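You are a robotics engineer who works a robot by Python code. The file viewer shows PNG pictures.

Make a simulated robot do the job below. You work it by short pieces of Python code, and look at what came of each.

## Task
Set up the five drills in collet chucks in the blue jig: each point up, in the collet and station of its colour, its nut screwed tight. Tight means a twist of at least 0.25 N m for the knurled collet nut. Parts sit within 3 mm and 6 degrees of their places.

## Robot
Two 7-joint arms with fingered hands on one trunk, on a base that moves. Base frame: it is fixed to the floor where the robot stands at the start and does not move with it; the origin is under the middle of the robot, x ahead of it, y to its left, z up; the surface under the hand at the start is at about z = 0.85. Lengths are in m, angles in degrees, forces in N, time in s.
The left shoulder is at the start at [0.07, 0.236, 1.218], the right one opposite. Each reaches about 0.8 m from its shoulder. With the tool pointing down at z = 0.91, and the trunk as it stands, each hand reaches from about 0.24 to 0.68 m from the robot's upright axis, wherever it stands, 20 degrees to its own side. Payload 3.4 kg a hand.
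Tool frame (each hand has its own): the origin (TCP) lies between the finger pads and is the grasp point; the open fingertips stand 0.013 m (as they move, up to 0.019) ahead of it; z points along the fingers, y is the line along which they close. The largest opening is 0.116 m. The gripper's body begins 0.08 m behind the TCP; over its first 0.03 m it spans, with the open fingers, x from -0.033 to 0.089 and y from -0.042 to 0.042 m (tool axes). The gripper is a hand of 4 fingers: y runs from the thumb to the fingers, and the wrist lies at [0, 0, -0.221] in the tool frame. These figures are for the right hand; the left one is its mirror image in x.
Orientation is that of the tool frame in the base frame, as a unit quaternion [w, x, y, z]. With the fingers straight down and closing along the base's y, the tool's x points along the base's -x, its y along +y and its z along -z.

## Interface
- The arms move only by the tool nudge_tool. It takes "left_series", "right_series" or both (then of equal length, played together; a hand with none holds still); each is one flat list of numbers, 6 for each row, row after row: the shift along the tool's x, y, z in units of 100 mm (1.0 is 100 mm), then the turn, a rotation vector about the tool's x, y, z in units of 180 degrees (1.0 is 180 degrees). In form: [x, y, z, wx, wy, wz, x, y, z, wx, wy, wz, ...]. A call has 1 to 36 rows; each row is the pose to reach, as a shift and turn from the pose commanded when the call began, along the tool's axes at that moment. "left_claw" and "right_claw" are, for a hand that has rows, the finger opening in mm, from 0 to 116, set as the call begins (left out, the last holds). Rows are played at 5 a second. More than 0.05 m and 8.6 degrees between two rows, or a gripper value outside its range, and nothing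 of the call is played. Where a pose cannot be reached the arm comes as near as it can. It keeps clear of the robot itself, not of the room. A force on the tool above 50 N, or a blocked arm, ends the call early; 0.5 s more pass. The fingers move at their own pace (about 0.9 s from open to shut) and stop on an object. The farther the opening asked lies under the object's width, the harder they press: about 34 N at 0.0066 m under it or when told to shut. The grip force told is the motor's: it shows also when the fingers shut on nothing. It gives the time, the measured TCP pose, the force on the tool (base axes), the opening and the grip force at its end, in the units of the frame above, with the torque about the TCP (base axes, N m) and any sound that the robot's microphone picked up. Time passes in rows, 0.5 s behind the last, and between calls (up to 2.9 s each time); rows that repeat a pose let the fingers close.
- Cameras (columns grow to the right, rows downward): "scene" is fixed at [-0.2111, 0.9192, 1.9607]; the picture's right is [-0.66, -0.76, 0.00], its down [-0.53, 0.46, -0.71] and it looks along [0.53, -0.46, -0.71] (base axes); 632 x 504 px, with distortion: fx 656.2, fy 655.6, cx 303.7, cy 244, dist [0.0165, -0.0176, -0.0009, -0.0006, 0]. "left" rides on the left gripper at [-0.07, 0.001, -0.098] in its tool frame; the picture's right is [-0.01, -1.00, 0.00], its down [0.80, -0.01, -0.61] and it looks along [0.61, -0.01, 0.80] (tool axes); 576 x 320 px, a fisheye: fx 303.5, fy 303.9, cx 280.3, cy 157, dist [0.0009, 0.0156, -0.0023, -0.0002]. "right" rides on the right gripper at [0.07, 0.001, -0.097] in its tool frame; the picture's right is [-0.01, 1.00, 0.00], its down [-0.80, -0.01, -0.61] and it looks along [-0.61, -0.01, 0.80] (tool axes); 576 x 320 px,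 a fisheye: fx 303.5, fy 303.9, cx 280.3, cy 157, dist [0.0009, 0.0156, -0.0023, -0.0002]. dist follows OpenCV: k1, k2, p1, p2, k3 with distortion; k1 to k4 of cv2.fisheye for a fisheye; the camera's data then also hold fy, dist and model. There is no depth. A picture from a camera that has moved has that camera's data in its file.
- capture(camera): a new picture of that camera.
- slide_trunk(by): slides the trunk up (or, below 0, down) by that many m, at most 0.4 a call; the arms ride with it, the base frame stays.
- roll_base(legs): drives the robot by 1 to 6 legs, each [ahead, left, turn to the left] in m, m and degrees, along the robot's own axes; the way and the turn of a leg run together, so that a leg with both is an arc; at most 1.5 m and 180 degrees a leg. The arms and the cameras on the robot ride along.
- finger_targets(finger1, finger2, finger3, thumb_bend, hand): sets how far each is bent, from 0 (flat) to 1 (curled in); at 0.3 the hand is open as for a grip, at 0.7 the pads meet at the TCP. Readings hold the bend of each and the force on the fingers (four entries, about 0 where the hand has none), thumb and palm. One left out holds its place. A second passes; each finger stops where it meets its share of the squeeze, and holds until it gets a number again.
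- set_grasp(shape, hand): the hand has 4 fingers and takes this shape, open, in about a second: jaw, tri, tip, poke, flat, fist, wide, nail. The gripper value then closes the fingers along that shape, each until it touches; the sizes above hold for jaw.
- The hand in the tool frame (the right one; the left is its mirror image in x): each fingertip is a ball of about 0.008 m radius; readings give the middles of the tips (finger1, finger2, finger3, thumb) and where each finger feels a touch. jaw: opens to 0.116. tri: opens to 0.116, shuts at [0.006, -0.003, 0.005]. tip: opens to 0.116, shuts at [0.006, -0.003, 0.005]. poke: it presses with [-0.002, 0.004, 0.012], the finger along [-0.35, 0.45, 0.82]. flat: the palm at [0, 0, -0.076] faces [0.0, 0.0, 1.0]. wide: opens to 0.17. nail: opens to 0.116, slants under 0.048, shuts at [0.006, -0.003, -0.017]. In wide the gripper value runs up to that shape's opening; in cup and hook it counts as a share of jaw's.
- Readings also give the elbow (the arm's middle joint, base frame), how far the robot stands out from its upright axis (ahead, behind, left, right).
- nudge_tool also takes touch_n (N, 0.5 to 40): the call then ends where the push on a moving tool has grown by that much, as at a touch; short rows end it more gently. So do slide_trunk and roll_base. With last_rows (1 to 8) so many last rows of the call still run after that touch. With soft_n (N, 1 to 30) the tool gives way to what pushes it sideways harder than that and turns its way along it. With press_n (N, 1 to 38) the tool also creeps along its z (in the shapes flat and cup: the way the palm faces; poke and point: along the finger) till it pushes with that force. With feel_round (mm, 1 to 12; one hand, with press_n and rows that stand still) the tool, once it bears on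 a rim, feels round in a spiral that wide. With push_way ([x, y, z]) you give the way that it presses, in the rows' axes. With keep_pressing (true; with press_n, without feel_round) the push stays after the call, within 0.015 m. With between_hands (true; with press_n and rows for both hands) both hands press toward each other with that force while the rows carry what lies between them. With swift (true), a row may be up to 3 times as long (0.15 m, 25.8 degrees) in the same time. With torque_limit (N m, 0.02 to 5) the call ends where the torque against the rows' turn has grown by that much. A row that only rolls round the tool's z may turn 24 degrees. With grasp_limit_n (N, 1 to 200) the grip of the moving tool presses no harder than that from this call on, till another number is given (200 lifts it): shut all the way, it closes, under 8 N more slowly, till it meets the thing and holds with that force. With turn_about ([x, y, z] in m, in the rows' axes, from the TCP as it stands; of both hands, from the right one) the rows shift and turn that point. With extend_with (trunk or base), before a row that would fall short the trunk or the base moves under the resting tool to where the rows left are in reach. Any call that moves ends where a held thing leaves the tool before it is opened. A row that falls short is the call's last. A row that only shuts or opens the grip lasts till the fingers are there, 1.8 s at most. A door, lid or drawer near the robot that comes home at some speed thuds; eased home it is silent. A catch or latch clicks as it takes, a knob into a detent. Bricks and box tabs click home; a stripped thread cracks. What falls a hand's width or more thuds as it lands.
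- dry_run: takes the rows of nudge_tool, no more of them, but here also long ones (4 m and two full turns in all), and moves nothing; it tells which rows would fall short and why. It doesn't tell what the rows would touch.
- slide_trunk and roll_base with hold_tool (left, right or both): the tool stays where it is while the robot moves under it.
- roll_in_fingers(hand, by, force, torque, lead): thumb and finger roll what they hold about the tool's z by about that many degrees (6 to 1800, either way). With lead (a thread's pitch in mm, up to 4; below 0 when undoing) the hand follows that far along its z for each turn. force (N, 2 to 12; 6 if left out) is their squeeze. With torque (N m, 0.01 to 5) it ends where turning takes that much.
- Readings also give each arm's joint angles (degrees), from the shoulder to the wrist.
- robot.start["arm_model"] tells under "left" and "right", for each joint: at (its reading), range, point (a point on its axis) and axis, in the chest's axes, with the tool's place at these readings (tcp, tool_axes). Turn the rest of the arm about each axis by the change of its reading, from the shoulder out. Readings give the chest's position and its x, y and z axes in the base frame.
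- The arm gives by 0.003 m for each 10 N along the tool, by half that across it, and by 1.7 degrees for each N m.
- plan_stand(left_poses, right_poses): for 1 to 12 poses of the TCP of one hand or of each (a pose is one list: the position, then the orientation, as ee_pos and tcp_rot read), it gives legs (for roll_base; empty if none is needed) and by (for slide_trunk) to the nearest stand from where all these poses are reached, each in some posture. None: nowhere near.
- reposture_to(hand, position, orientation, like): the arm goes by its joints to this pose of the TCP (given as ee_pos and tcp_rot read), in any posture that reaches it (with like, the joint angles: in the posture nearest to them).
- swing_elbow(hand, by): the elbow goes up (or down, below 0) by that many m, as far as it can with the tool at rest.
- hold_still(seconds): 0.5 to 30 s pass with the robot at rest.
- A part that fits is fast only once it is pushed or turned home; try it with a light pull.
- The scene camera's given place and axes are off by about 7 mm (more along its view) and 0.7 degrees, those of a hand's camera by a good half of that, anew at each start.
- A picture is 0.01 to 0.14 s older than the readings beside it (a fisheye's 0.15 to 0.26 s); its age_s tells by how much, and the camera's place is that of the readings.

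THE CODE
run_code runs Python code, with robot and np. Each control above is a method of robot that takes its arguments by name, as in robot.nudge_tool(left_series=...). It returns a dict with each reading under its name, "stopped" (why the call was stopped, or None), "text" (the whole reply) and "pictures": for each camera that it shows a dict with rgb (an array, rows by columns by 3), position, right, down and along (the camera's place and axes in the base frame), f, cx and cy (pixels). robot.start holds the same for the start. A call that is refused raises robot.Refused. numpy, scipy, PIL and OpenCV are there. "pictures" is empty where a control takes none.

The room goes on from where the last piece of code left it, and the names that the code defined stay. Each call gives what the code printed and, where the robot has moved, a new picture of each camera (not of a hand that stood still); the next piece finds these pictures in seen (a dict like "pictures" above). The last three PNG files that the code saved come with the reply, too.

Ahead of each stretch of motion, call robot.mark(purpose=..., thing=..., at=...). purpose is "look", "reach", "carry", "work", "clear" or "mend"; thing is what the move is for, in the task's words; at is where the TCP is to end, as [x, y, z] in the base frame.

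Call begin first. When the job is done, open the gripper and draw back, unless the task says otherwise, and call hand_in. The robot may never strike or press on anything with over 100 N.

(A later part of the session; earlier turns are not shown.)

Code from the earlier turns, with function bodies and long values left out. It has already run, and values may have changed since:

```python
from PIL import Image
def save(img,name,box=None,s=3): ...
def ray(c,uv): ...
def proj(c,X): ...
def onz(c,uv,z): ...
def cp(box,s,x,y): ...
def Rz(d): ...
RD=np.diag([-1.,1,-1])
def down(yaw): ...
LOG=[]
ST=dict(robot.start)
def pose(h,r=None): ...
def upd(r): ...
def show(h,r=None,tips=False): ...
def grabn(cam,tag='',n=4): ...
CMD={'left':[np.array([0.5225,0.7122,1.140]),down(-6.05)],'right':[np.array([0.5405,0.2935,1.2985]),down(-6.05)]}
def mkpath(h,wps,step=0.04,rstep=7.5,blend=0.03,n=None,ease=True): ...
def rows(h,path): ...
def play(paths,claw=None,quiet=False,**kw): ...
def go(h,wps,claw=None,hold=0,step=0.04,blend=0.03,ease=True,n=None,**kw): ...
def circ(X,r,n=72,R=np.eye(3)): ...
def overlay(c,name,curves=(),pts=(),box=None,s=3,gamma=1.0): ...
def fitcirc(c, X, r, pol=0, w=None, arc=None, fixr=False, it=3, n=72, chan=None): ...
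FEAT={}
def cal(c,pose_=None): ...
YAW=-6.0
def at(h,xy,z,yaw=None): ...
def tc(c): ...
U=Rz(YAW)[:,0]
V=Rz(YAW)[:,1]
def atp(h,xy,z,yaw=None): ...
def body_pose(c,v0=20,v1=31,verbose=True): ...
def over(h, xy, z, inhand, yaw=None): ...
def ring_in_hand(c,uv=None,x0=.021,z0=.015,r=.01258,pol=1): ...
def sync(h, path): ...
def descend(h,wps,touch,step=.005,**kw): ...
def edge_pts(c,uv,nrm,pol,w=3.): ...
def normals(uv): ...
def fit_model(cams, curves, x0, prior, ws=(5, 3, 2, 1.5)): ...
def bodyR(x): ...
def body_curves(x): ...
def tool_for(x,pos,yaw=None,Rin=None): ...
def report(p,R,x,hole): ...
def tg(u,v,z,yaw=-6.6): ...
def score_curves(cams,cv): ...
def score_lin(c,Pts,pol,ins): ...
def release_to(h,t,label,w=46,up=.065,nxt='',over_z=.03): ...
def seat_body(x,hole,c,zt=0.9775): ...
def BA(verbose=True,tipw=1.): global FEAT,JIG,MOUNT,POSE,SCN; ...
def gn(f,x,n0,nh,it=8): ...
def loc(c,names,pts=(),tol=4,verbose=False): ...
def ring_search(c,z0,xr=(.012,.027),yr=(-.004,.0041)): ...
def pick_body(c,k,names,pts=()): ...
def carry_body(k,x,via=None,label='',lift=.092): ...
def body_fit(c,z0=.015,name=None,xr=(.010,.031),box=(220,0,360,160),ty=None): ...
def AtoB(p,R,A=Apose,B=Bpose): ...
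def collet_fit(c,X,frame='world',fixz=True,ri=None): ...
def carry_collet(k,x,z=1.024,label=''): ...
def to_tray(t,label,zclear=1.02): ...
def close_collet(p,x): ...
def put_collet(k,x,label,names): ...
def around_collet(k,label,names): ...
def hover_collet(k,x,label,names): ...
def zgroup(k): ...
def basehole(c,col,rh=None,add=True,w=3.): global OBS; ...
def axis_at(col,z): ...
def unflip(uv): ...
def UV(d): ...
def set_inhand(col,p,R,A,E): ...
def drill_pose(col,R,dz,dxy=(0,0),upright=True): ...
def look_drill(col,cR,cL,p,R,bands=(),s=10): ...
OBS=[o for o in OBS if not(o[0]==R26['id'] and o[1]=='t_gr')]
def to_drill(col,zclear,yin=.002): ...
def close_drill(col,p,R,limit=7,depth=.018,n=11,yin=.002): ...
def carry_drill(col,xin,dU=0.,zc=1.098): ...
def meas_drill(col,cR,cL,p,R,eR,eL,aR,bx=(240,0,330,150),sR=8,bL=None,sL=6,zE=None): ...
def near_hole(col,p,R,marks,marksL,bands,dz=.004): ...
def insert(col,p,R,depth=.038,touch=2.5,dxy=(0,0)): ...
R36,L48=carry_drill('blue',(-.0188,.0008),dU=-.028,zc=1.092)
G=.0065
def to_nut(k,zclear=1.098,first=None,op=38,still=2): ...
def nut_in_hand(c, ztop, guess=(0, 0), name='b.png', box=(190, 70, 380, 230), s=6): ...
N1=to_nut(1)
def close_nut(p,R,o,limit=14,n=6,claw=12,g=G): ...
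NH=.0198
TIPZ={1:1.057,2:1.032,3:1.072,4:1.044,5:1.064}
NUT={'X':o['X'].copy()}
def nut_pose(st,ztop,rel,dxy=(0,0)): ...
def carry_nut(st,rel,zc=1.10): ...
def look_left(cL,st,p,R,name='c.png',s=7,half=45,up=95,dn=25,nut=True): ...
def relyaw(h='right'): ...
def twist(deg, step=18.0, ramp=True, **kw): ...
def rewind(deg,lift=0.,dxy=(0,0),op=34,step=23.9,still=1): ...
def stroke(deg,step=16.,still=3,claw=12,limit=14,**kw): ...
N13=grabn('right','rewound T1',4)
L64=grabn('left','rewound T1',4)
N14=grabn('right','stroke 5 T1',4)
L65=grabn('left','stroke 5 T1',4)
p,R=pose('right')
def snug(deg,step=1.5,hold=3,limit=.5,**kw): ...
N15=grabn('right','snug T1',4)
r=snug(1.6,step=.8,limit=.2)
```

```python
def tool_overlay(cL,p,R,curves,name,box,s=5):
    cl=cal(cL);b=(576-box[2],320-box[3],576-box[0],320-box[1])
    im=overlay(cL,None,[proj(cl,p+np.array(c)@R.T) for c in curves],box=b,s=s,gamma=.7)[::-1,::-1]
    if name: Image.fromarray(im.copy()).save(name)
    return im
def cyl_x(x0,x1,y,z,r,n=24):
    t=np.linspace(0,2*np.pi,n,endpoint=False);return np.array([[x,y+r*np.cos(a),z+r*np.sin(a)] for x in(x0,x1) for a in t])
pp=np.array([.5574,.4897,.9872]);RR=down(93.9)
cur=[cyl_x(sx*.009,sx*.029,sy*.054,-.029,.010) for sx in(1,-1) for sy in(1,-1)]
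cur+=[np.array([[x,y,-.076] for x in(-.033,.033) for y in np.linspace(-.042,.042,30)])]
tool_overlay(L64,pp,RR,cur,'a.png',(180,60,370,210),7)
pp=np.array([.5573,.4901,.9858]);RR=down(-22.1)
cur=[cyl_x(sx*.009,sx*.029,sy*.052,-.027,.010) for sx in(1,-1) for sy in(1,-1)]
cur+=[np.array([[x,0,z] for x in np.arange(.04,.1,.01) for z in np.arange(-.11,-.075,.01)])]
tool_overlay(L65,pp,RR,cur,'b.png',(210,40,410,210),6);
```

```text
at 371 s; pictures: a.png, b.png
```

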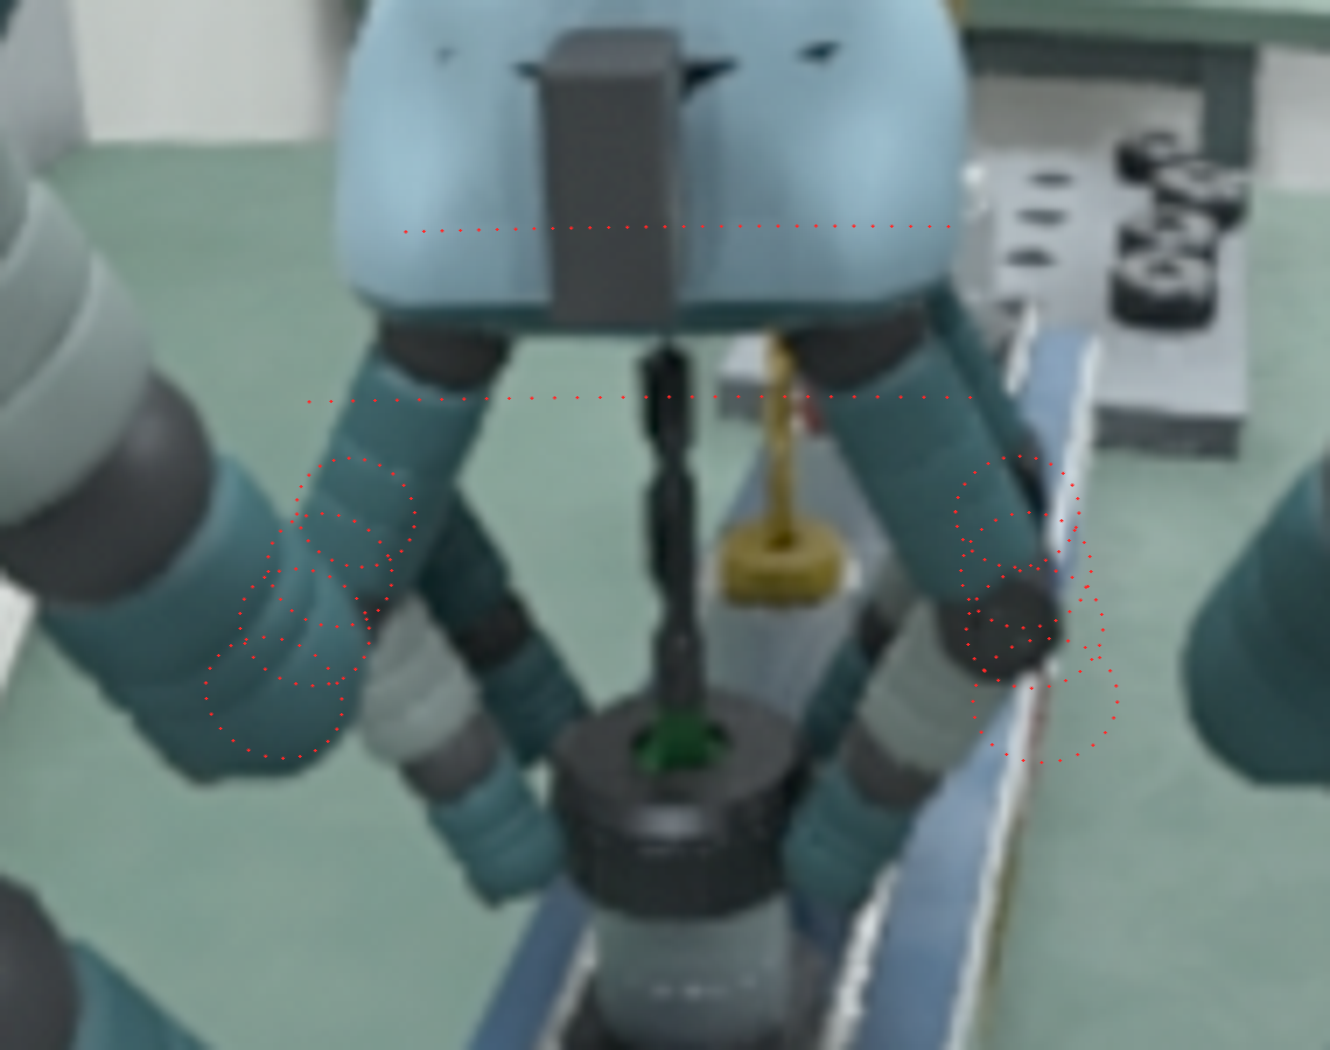

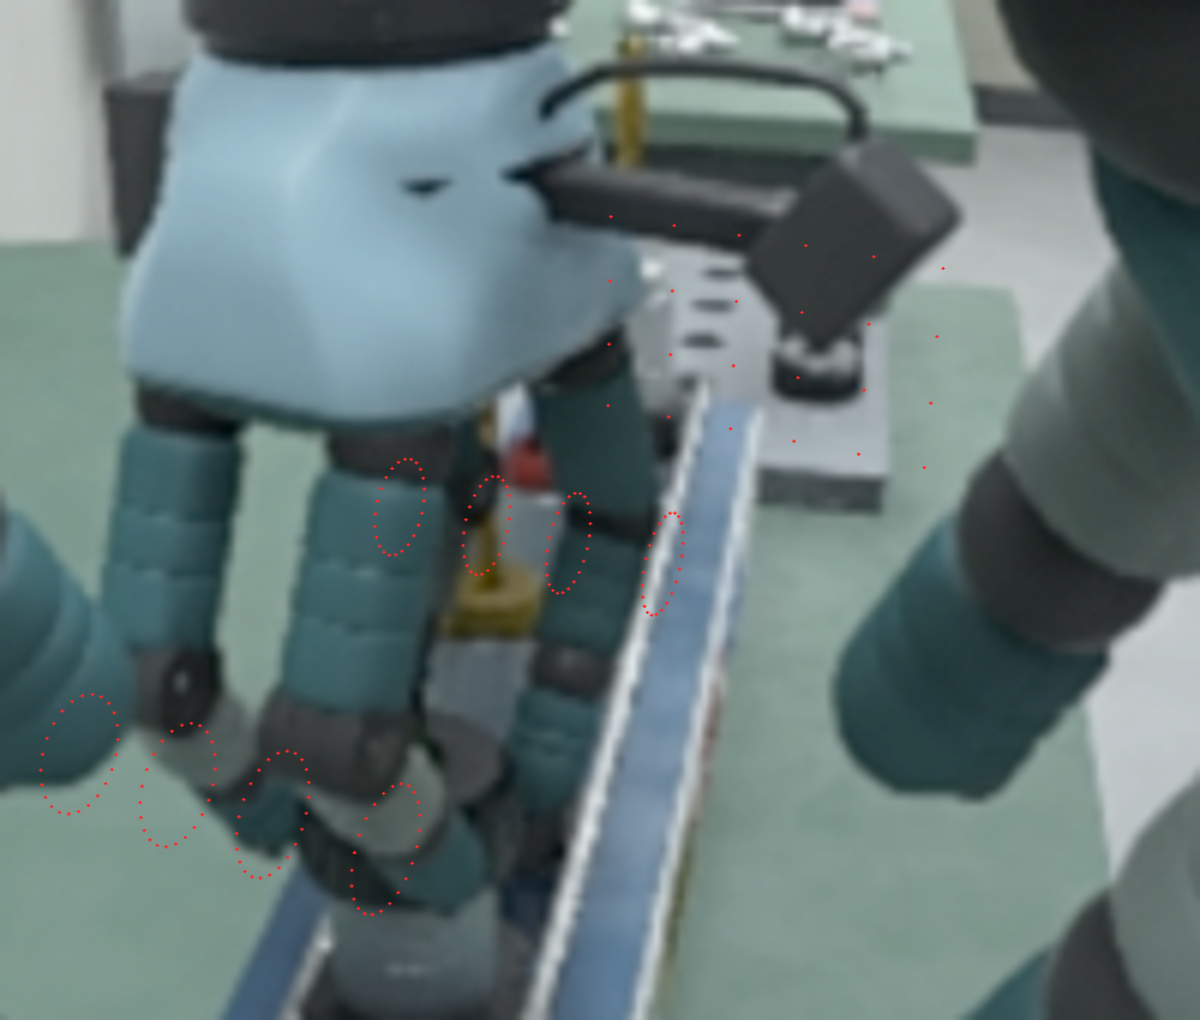

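```python
def in_tool(cL,p,R,box,s,xy,axis,val):
    cl=cal(cL);d=R.T@ray(cl,unflip(cp(box,s,*xy)));o=R.T@(cl['position']-p);return (o+d*(val-o[axis])/d[axis])*1000
pp=np.array([.5574,.4897,.9872]);RR=down(93.9);b=(180,60,370,210)
for xv in(-.028,-.030): print('cap centre',in_tool(L64,pp,RR,b,7,(1018,632),0,xv),'outer',in_tool(L64,pp,RR,b,7,(1064,630),0,xv))
for xv in(-.02,-.028,-.033): print('palm edge',in_tool(L64,pp,RR,b,7,(720,335),0,xv))
pp=np.array([.5573,.4901,.9858]);RR=down(-22.1);b=(210,40,410,210)
for yv in(.045,.048): print('cap f1',in_tool(L65,pp,RR,b,6,(383,757),1,yv),'f2 inner',in_tool(L65,pp,RR,b,6,(180,685),1,yv))
for yv in(.01,.015,.02): print('cam low corner',in_tool(L65,pp,RR,b,6,(812,345),1,yv),'outer',in_tool(L65,pp,RR,b,6,(960,217),1,yv))
# right camera: knuckle cap at opening 34 and 37
for c,uv in((N13,(449,150)),(N1,(449,152))):
    t=tc(c)
    for xv in(-.028,-.030):
        d=ray(t,uv);o=t['position'];print((o+d*(xv-o[0])/d[0])*1000)
overlay(N13,'a.png',box=(380,100,490,210),s=8,gamma=.6);
```

```text
cap centre [-28.      49.883  -39.3571] outer [-28.      56.1298 -39.7153]
cap centre [-30.      49.6992 -40.5019] outer [-30.      55.8959 -40.8572]
palm edge [-20.      10.1395 -79.0732]
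palm edge [-28.      10.6634 -82.2745]
palm edge [-33.      10.9908 -84.2754]
cap f1 [ 24.9127  45.     -37.9483] f2 inner [-11.9622  45.     -40.686 ]
cap f1 [ 26.7974  48.     -40.2211] f2 inner [ -9.5012  48.     -42.916 ]
cam low corner [ 74.9878  10.     -99.0323] outer [  94.0896   10.     -120.4085]
cam low corner [  76.5416   15.     -100.8907] outer [  95.2226   15.     -121.796 ]
cam low corner [  78.0954   20.     -102.749 ] outer [  96.3556   20.     -123.1834]
[-28.      48.3801  39.7215]
[-30.      46.2786  42.4856]
[-28.      47.9041  40.683 ]
[-30.      45.8235  43.4049]
at 371 s; pictures: a.png
```

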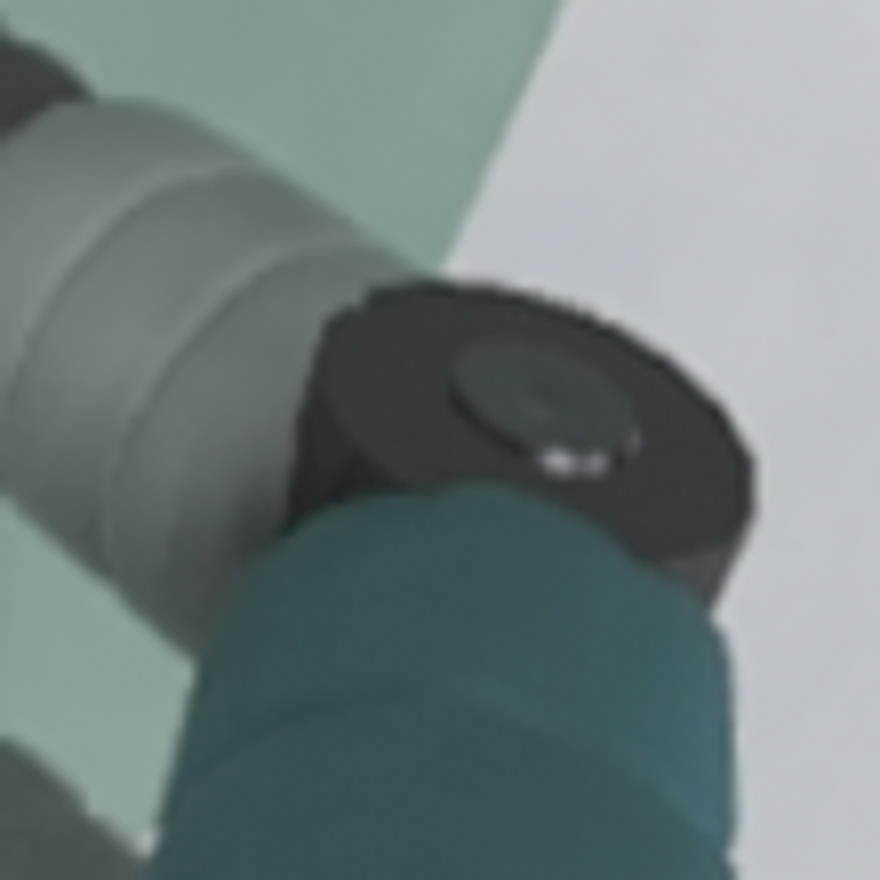

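```python
def leave():
    p,R=pose('right');CMD['right']=[p.copy(),Rz(-1.7*ST['right_ft_torque'][2])@R]
def fetch(k,zclear=1.098,g=None):
    global G
    if g: G=g
    c=to_nut(k,zclear)
    p,R=loc(c,['t_red','t_yel','t_wh','t_gr']+['n%d'%j for j in range(k,6)])
    x=RD@R.T@(FEAT['n%d'%k]-p);print(x);o=nut_in_hand(c,x[2],x[:2]);return c,p,R,o
leave()
N16,p,R,o=fetch(2)
L66=grabn('left','T1 done',4);POSE[L66['id']]=POSE[L48['id']];save(L66['rgb'][::-1,::-1].copy(),'c.png',(245,25,335,205),7)
```

```text
right t 378.3 pos [ 0.4427 -0.0126  0.886 ] yaw -6.4 z [ 0.     0.004 -1.   ] F [0.2, -0.5, -0.2] T [-0.01, 0.03, 0.03] w 0.0386 g 0.0 q [95.5, 109.1, -114.5, 123.6, 77.6, -74.9, -68.3] stop None
   meas-cmd mm [-0.5 -0.6 -1. ] rot [ 0.23 -0.01 -0.42]
loc ['t_yel', 't_wh', 'n2', 'n4'] [ 0.4418 -0.0119  0.8859] vs cmd [-1.3  0.  -1.1] [ 0.02 -0.16 -0.33]
[0.0021 0.0007 0.0029]
nut in hand [3.97 2.08 2.87] r 7.95 mad 0.48
at 378 s; pictures: scene, right, b.png, c.png
```

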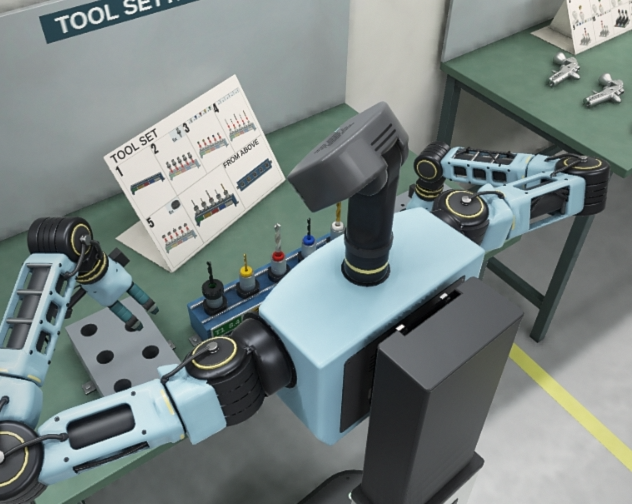

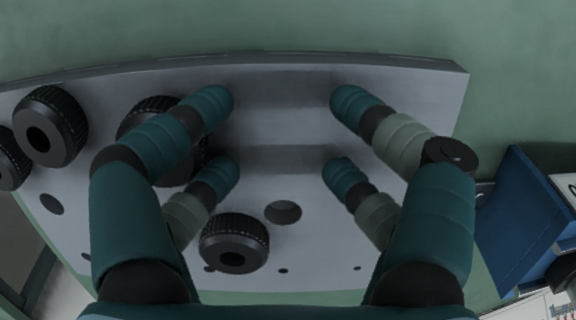

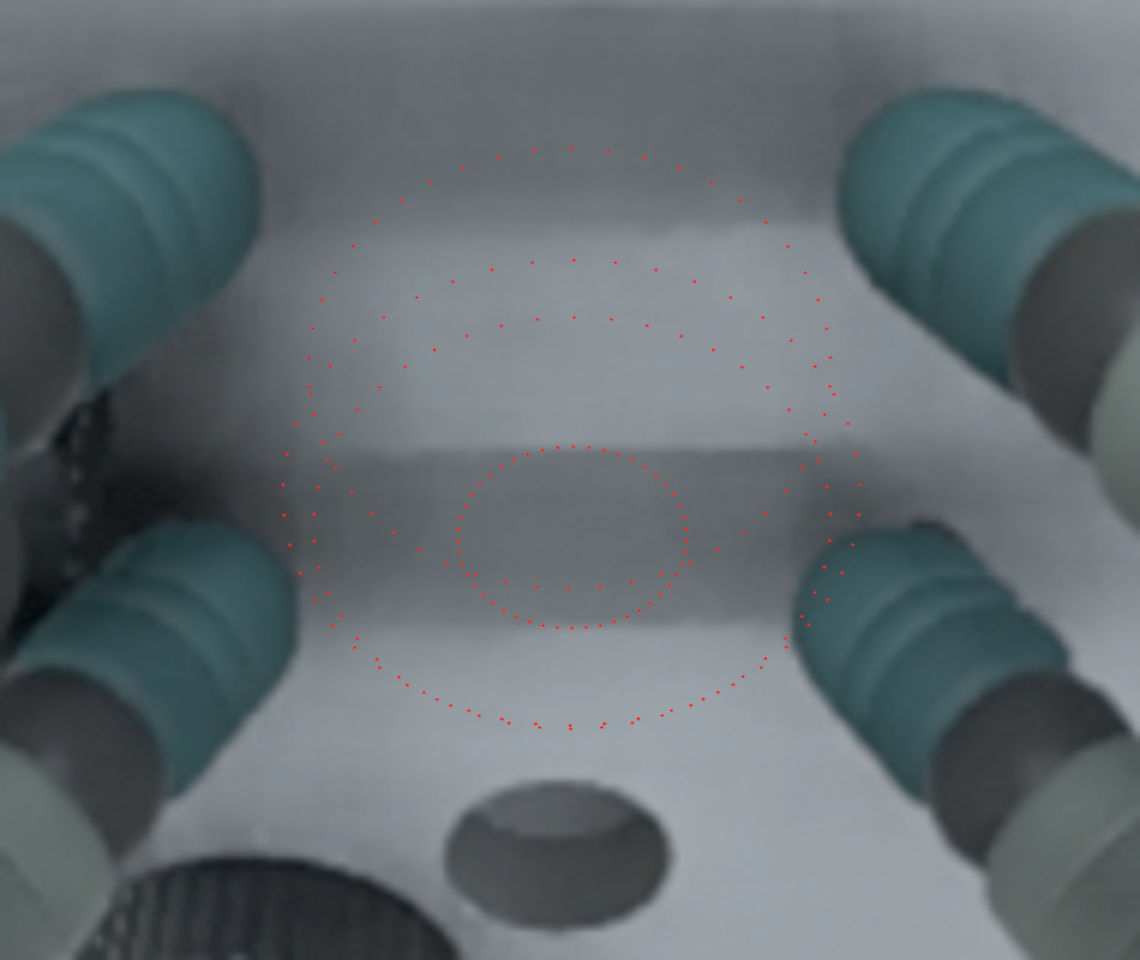

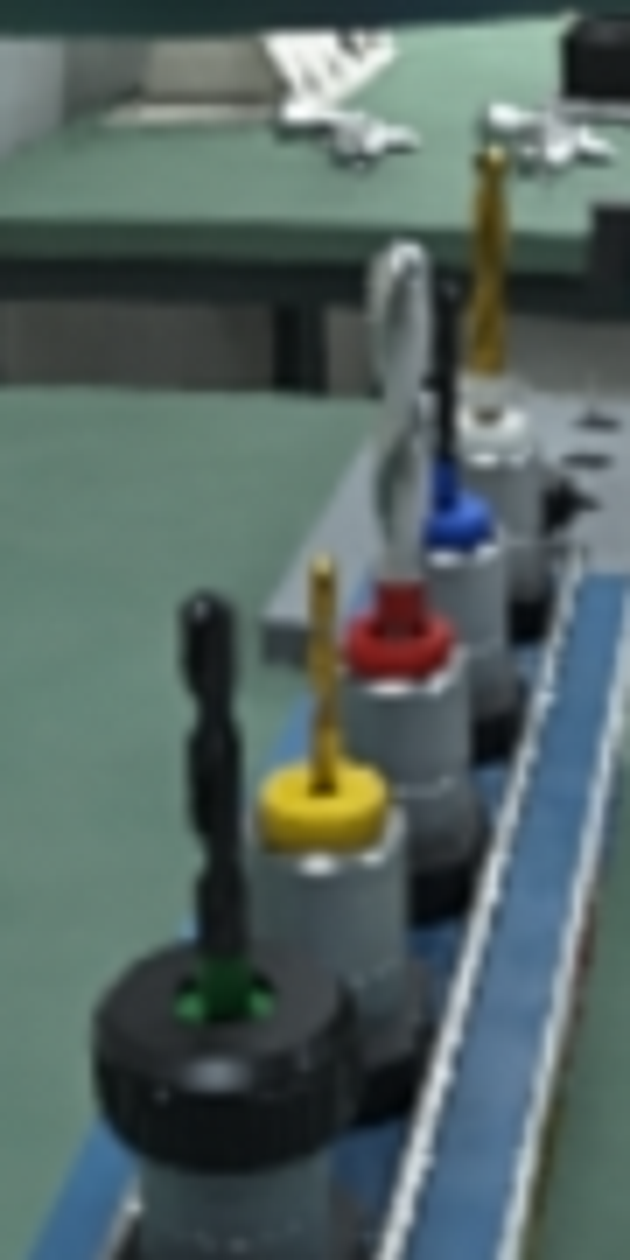

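```python
print(LOG[-1]['text']);print([k for k in LOG[-1]])
OBS=[q for q in OBS if not(q[0]==N16['id'] and q[1]=='n2')]
p,R=loc(N16,['t_yel','t_wh','t_gr','t_bl','n4'],verbose=True)
cr=cal(N16);X=onz(cr,(232,258),.8888);o2=fitcirc(cr,X,.008,1,w=.004,it=5);print(o2['X'],o2['r'],o2['mad'],UV(o2['X']-FEAT['n2']))
overlay(N16,'a.png',[proj(cr,circ(n+[0,0,dz],r_,40)) for n in [o2['X'],FEAT['n3'],FEAT['n4'],FEAT['n5']] for dz,r_ in((0,.008),(0,.018),(-.0198,.0207))],box=(0,60,330,310),s=4,gamma=.6)
Image.fromarray(np.hstack([overlay(c,None,box=(195,190,265,275),s=9,gamma=.7)[::-1,::-1] for c in(L64,L66)])).save('b.png')
print({k:UV(FEAT[k]-o2['X']).round(0) for k in FEAT if k.startswith('t_') or k in('dbb','dyb','dgb','n3')})
```

```text
t: 378.3
left_ee_pos: [0.5234, 0.6646, 1.0975]
left_tcp_rot: [0.115, 0.721, -0.671, 0.129]
left_force: [0.3, -0.3, 0.3]
left_mean force: [-0.17, 0.0, 0.18]
left_ft_torque: [-0.02, 0.01, -0.02]
left_gripper_width: 0.0542
left_grasp_force: 0.0
left_shape: tri
left_bend: [0.51, 0.52, 0.52, 0.51]
left_finger forces: [0.1, 0.0, 0.1, 0.1, 0.0, 0.0]
left_fingertips: [[-0.0184, 0.0345, 0.0044], [0.0188, 0.0346, 0.0041], [0.0194, -0.035, 0.0046], [-0.0179, -0.0348, 0.0035]]
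left_joint angles: [72.7, 80.1, -52.3, 127.4, -68.1, 91.6, 55.1]
left_elbow: [0.3094, 0.9419, 1.2046]
right_ee_pos: [0.4427, -0.0126, 0.886]
right_tcp_rot: [0.0, 0.056, 0.998, 0.002]
right_force: [0.2, -0.5, -0.2]
right_mean force: [0.18, 0.1, -0.01]
right_ft_torque: [-0.01, 0.03, 0.03]
right_gripper_width: 0.0386
right_grasp_force: 0.0
right_shape: jaw
right_bend: [0.57, 0.57, 0.57, 0.56]
right_finger forces: [0.1, 0.1, 0.0, 0.0, 0.1, 0.0]
right_fingertips: [[0.0191, 0.0269, 0.0048], [-0.0192, 0.0268, 0.0045], [-0.0189, -0.027, 0.005], [0.0193, -0.0267, 0.0037]]
right_joint angles: [95.5, 109.1, -114.5, 123.6, 77.6, -74.9, -68.3]
right_elbow: [0.1512, -0.0616, 1.1913]
right joints allow a turn about the tool's z of: [240.0, -100.0]
trunk travel left (down, up): [-0.715, 0.225]
robot x, y, heading: [0.1567, 0.4385, -1.2]
stands out: [0.431, 0.263, 0.57, 0.566]
chest position: [0.1574, 0.4409, 1.211]
chest axes: [[0.9998, -0.0195, -0.0014], [0.0195, 0.9998, 0.0003], [0.0013, -0.0003, 1.0]]
['stopped', 'text', 't', 'left_ee_pos', 'left_tcp_rot', 'left_force', 'left_mean force', 'left_ft_torque', 'left_gripper_width', 'left_grasp_force', 'left_shape', 'left_bend', 'left_finger forces', 'left_fingertips', 'left_joint angles', 'left_elbow', 'right_ee_pos', 'right_tcp_rot', 'right_force', 'right_mean force', 'right_ft_torque', 'right_gripper_width', 'right_grasp_force', 'right_shape', 'right_bend', 'right_finger forces', 'right_fingertips', 'right_joint angles', 'right_elbow', "right joints allow a turn about the tool's z of", 'trunk travel left (down, up)', 'robot x, y, heading', 'stands out', 'chest position', 'chest axes']
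   t_yel d mm [-0.4  0.1] r 11.08 mad 0.12 n 72
   t_wh d mm [ 0.9 -0.8] r 10.74 mad 0.09 n 44
skip t_gr (0.3546868804707266, 55, np.float64(0.011545350469071325))
   t_bl d mm [ 1.  -0.4] r 11.12 mad 0.09 n 72
   n4 d mm [-0.1 -0.1] r 8.01 mad 0.10 n 72
loc ['t_yel', 't_wh', 't_bl', 'n4'] [ 0.4419 -0.012   0.8859] vs cmd [-1.3 -0.1 -1.2] [ 0.04 -0.12 -0.4 ]
[ 0.5169 -0.0493  0.8888] 0.007943180645333545 0.2366037521505609 [ 76.4637 -29.9921  -0.0184]
{'dbb': array([ 45.,  30., -20.]), 'dgb': array([ 46., -26., -20.]), 'dyb': array([ 45.,  86., -20.]), 'n3': array([-76., -26.,   0.]), 't_red': array([-20.,  86., -20.]), 't_yel': array([-20.,  30., -20.]), 't_wh': array([-19., -26., -20.]), 't_gr': array([-19., -82., -20.]), 't_bl': array([ -19., -139.,  -21.])}
at 378 s; pictures: a.png, b.png
```

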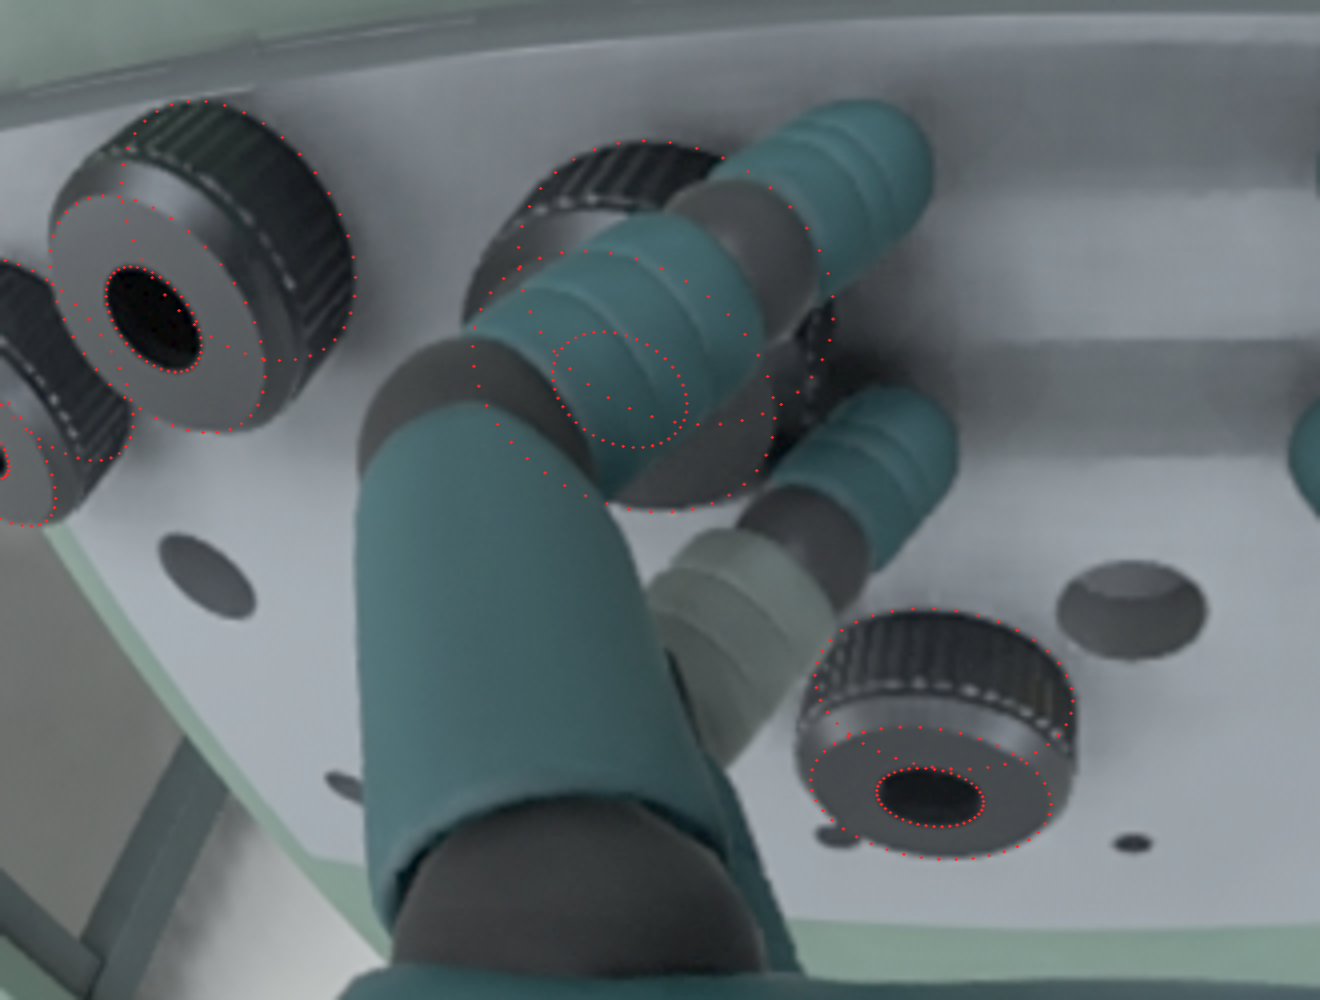

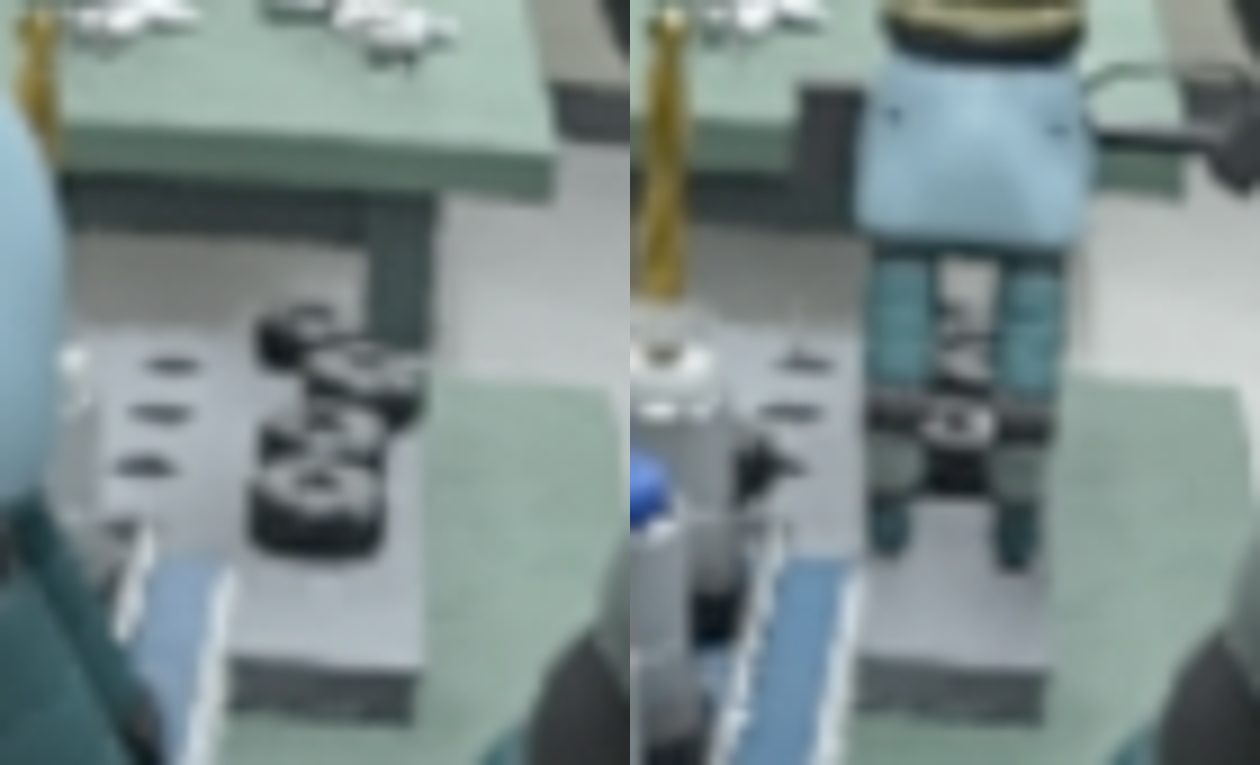

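```python
FEAT['n2']=o2['X'].copy();OBS=[q for q in OBS if q[1]!='n2']
CMD['right']=[p.copy(),R.copy()]
t=at('right',FEAT['n2'],.909)
robot.mark(purpose='mend',thing='collet nut that slid on the tray',at=list(t[0]-[0,0,.022]))
r=go('right',[(p+[0,0,.036],R,.012),(t[0]+[0,0,.012],t[1],.015),t],step=.022,hold=2)
N17=grabn('right','over n2',4)
p,R=loc(N17,['t_red','t_yel','t_gr','t_bl'],verbose=True)
x=RD@R.T@(FEAT['n2']-p);print(x);o=nut_in_hand(N17,x[2],x[:2],box=(190,40,380,200))
```

```text
right t 380.6 pos [ 0.5158 -0.0492  0.9113] yaw -5.8 z [ 0.004  0.002 -1.   ] F [0.8, 0.1, 0.1] T [-0.01, -0.01, 0.01] w 0.0386 g 0.1 q [95.4, 95.6, -108.7, 106.0, 85.8, -77.1, -74.4] stop None
   meas-cmd mm [-1.1  0.1  2.3] rot [ 0.1  -0.23  0.16]
   t_red d mm [0. 0.] r 11.16 mad 0.07 n 72
   t_yel d mm [-0.1 -0. ] r 11.15 mad 0.12 n 65
   t_gr d mm [-0.2 -0.1] r 11.14 mad 0.09 n 72
   t_bl d mm [0.3 0.1] r 11.27 mad 0.06 n 72
loc ['t_red', 't_yel', 't_gr', 't_bl'] [ 0.5149 -0.0495  0.9116] vs cmd [-2.  -0.2  2.6] [-0.   -0.27  0.1 ]
[ 0.0019  0.0004 -0.0228]
nut in hand [  1.79   0.54 -22.83] r 8.09 mad 0.14
at 381 s; pictures: scene, right, b.png
```

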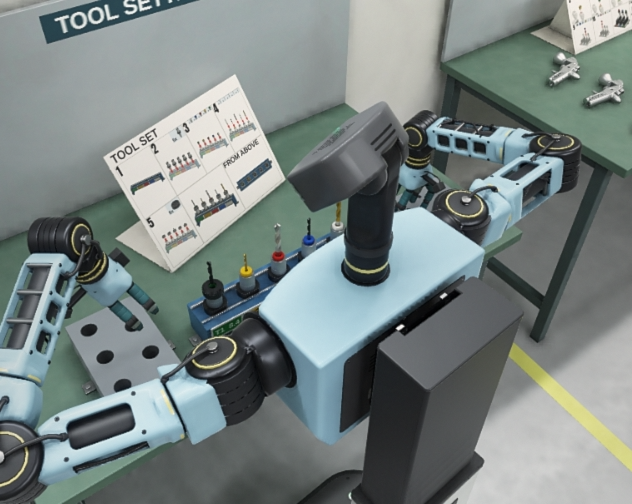

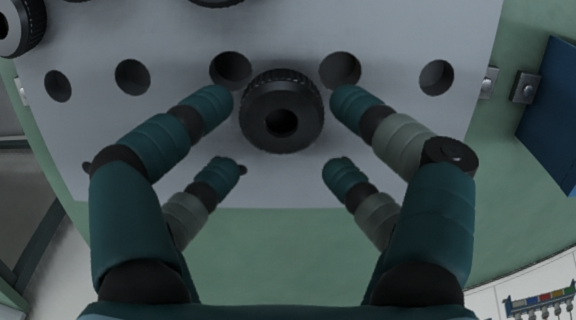

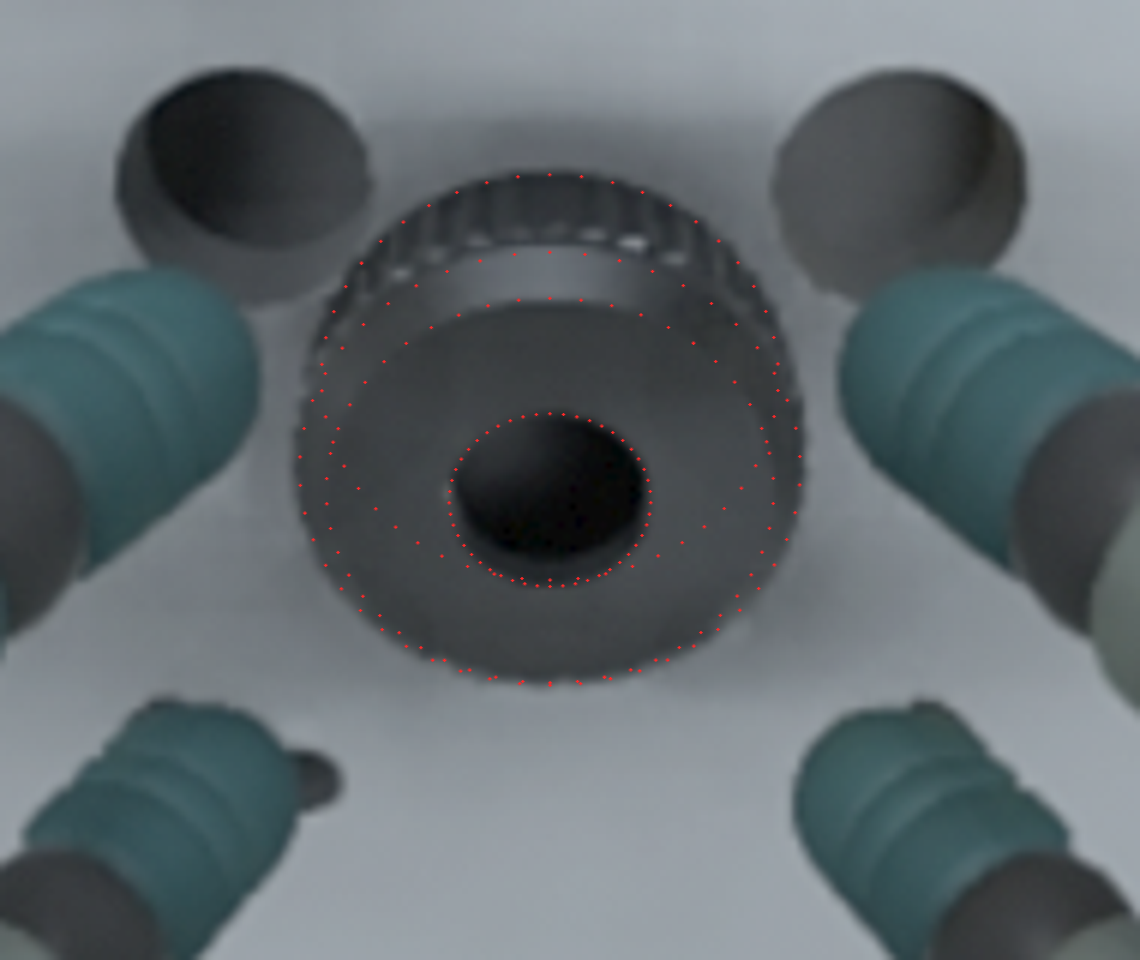

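```python
def take_nut(k,p,R,o,g=.0068,limit=14):
    X=o['X'];t=p+R@RD.T@np.r_[X[0],X[1],0];t[2]=FEAT['n%d'%k][2]-g+.0042+.0005
    CMD['right']=[p.copy(),R.copy()];Rt=down(YAW)
    robot.mark(purpose='reach',thing='collet nut',at=[float(x) for x in t])
    r=go('right',[(np.r_[t[:2],p[2]-.006],Rt,.003),(t,Rt)],step=.011,hold=0);assert not r['stopped']
    r=play({'right':[(t,Rt)]*4},{'right':12},grasp_limit_n=limit,quiet=True);show('right',tips=True);print(r.get('right_touch'))
    c=grabn('right','grip nut',4);p,R=loc(c,['t_red','t_yel','t_wh','t_gr']+['n%d'%j for j in range(k+2,6)])
    x=RD@R.T@(FEAT['n%d'%k]-p);o=nut_in_hand(c,x[2]);NUT['X']=o['X'].copy();CMD['right']=[p.copy(),R.copy()];return c,p,R,o
N18,p,R,o=take_nut(2,p,R,o)
```

```text
right t 381.8 pos [ 0.5168 -0.0486  0.8845] yaw -5.7 z [-0.006 -0.006 -1.   ] F [0.0, 0.2, -0.7] T [-0.03, 0.02, -0.01] w 0.0386 g 0.1 q [92.6, 93.1, -110.7, 103.9, 85.1, -72.7, -73.7] stop None
   meas-cmd mm [ 0.1  0.5 -2.2] rot [-0.33  0.36  0.27]
right t 383.4 pos [ 0.5179 -0.0495  0.8843] yaw -5.7 z [-0.004 -0.006 -1.   ] F [0.0, -0.5, -0.7] T [0.02, 0.04, -0.02] w 0.0219 g 14.5 q [92.5, 93.0, -110.8, 103.8, 85.1, -72.5, -73.7] stop None
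   tips [[0.0191, 0.0179, 0.0039], [-0.0191, 0.0182, 0.0033], [-0.0189, -0.0175, 0.0037], [0.0187, -0.017, 0.0043]] ff [11.0, 13.4, 11.0, 0.0, 13.1, 0.0] bend [0.63, 0.64, 0.64, 0.62]
[[0.0146, 0.0157, 0.004], [-0.0149, 0.0139, 0.004], [-0.0149, -0.0129, 0.0034], [0.0159, -0.0127, 0.0046]]
loc ['t_red', 't_yel', 't_wh', 't_gr'] [ 0.5179 -0.0491  0.884 ] vs cmd [ 1.2 -0.  -2.7] [-0.33  0.14  0.23]
nut in hand [-0.3   0.69  4.75] r 8.14 mad 0.12
at 383 s; pictures: scene, right, b.png
```

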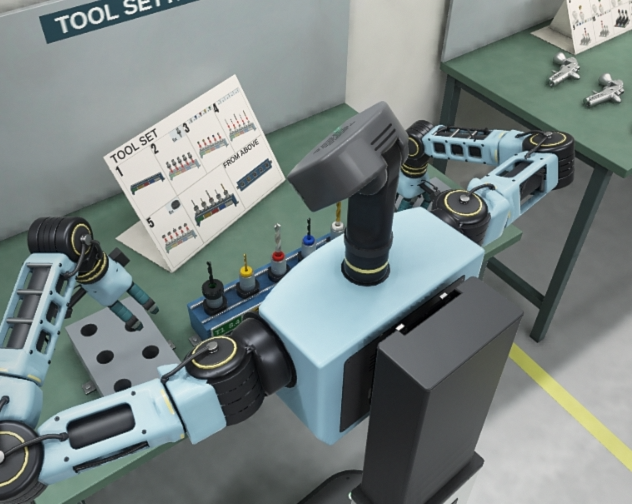

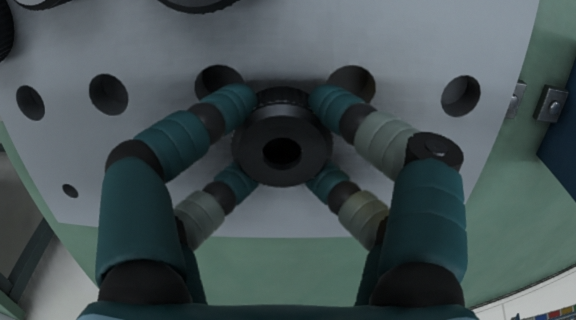

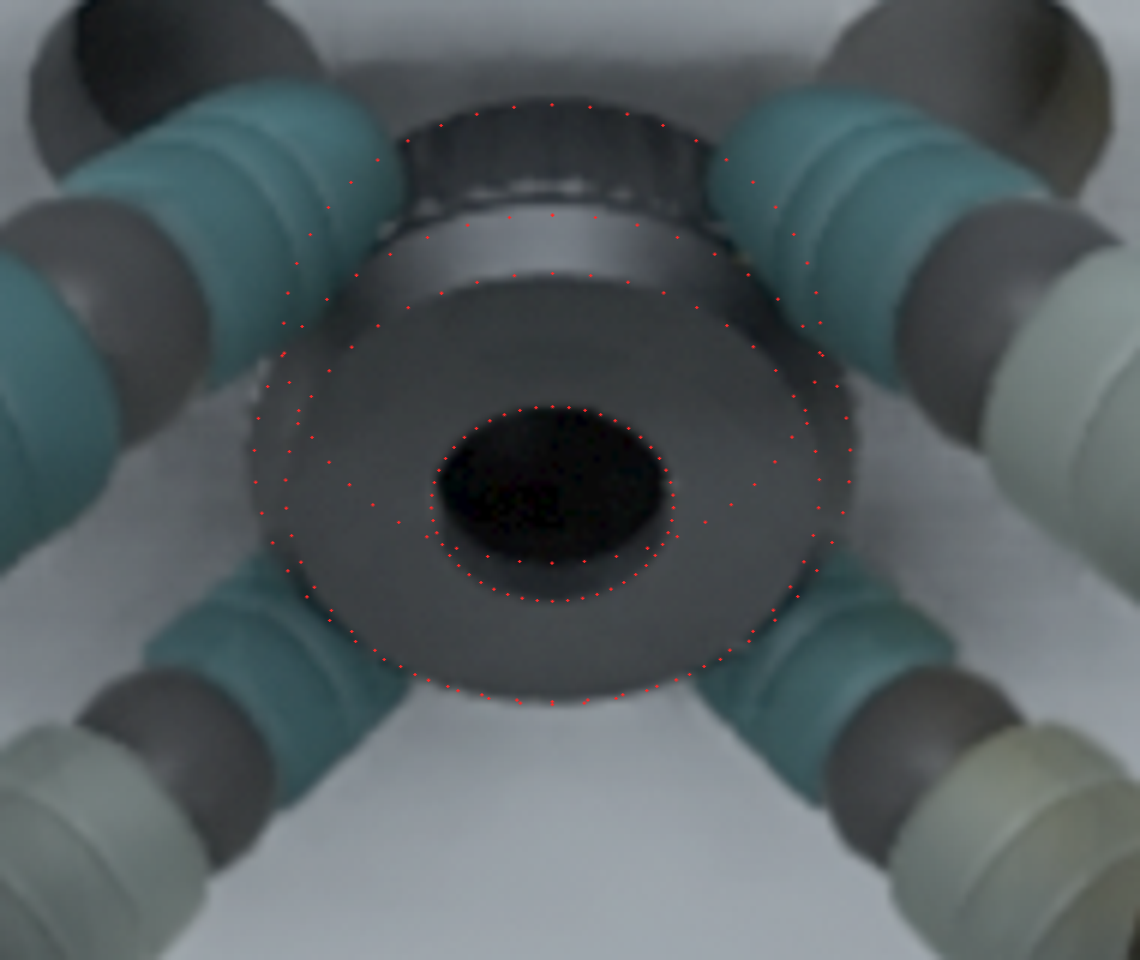

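```python
def carry_nut(st,rel,zc=1.105,gap=.006):
    p,R=CMD['right'];t=nut_pose(st,TIPZ[st]+gap+NH,rel);zc=max(zc,t[0][2]+.008)
    robot.mark(purpose='carry',thing='collet nut to station T%d'%st,at=list(t[0]))
    pre=[(p+[0,0,dz],R) for dz in(.002,.008,.018)]
    CMD['right']=[p+[0,0,.018],R];v0=(t[0]-FEAT['h5'])@V;l1=(FEAT['h5']-p)@V-.07;f=l1/(l1+v0+.07)
    w=[(np.r_[p[:2],1.0],down(YAW+rel*.12),.05),(np.r_[(t[0]-V*(v0+.07)-.05*U)[:2],zc],down(YAW+rel*max(.3,f)),.05)]
    if st<5: w+=[(np.r_[(t[0]-.04*U-.04*V)[:2],zc],down(YAW+rel*.93),.03)]
    w+=[(np.r_[t[0][:2],zc-.004 if zc-t[0][2]>.02 else zc],t[1],.012),t]
    path=mkpath('right',w,step=.045,rstep=8.4);CMD['right']=[p,R];path=pre+path+[path[-1]]*2
    if len(path)>36: path=path[:-1] if len(path)==37 else path
    P=np.array([q[0] for q in path]);P=np.array([a+(b-a)*u for a,b in zip(P[:-1],P[1:]) for u in np.linspace(0,1,8)])
    for s in TIPZ:
        m=np.linalg.norm((P-FEAT['C%d'%s])[:,:2],axis=1)<.05
        if m.any(): print('T%d nut bottom over point mm %.0f'%(s,((P[m,2]+NUT['X'][2]-NH).min()-TIPZ[s])*1000))
    print(len(path),'rows')
    d=robot.dry_run(right_series=rows('right',path))['text'];assert d.startswith('every row'),d
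    return path
def nut_look(st,tag,marks=('k1','k2','k4','t_red','t_yel','t_wh'),up=125,half=45,s=7):
    cR=grabn('right',tag,4);cL=grabn('left',tag,4);POSE[cL['id']]=POSE[L48['id']]
    p,R=loc(cR,list(marks));t=tc(cR);X=NUT['X'];cr=cal(cR);C=FEAT['C%d'%st]
    overlay(cR,'b.png',[proj(t,circ(X+[0,0,dz],r_,48)) for dz,r_ in((0,.008),(0,.018),(-NH,.0207))]+[proj(cr,circ(C,.0111,30))],pts=[proj(cr,np.r_[C[:2],TIPZ[st]])],box=(190,0,380,320),s=4,gamma=.6)
    look_left(cL,st,p,R,up=up,half=half,s=s);print('elbow',ST['right_elbow']);return cR,cL,p,R
path=carry_nut(2,140)
r=play({'right':path});show('right',tips=True)
N19,L67,p,R=nut_look(2,'nut over T2',up=95,half=35,s=9)
```

```text
T2 nut bottom over point mm 6
T3 nut bottom over point mm 17
T4 nut bottom over point mm 46
T5 nut bottom over point mm 26
31 rows
right t 391.2 pos [0.552  0.4109 1.0559] yaw 133.7 z [-0.006  0.001 -1.   ] F [-0.4, -0.6, -1.4] T [0.01, 0.02, 0.03] w 0.0218 g 13.9 q [102.2, 23.8, -90.1, 105.8, 102.2, -91.4, -142.6] stop None
   meas-cmd mm [ 2.4 -1.8  2.9] rot [ 0.03  0.36 -0.31]
right t 391.2 pos [0.552  0.4109 1.0559] yaw 133.7 z [-0.006  0.001 -1.   ] F [-0.4, -0.6, -1.4] T [0.01, 0.02, 0.03] w 0.0218 g 13.9 q [102.2, 23.8, -90.1, 105.8, 102.2, -91.4, -142.6] stop None
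   tips [[0.0191, 0.0179, 0.0039], [-0.0189, 0.0172, 0.004], [-0.0189, -0.0175, 0.0037], [0.0187, -0.017, 0.0043]] ff [13.3, 14.2, 13.6, 0.0, 14.0, 0.0] bend [0.64, 0.64, 0.64, 0.63]
loc ['k1', 'k4'] [0.5509 0.4108 1.056 ] vs cmd [ 1.3 -2.   3. ] [ 0.26  0.22 -0.36]
nut top vs collet top [ 1.5 -1.8 76. ]
elbow [0.4768, 0.114, 1.2631]
at 391 s; pictures: scene, right, b.png, c.png
```

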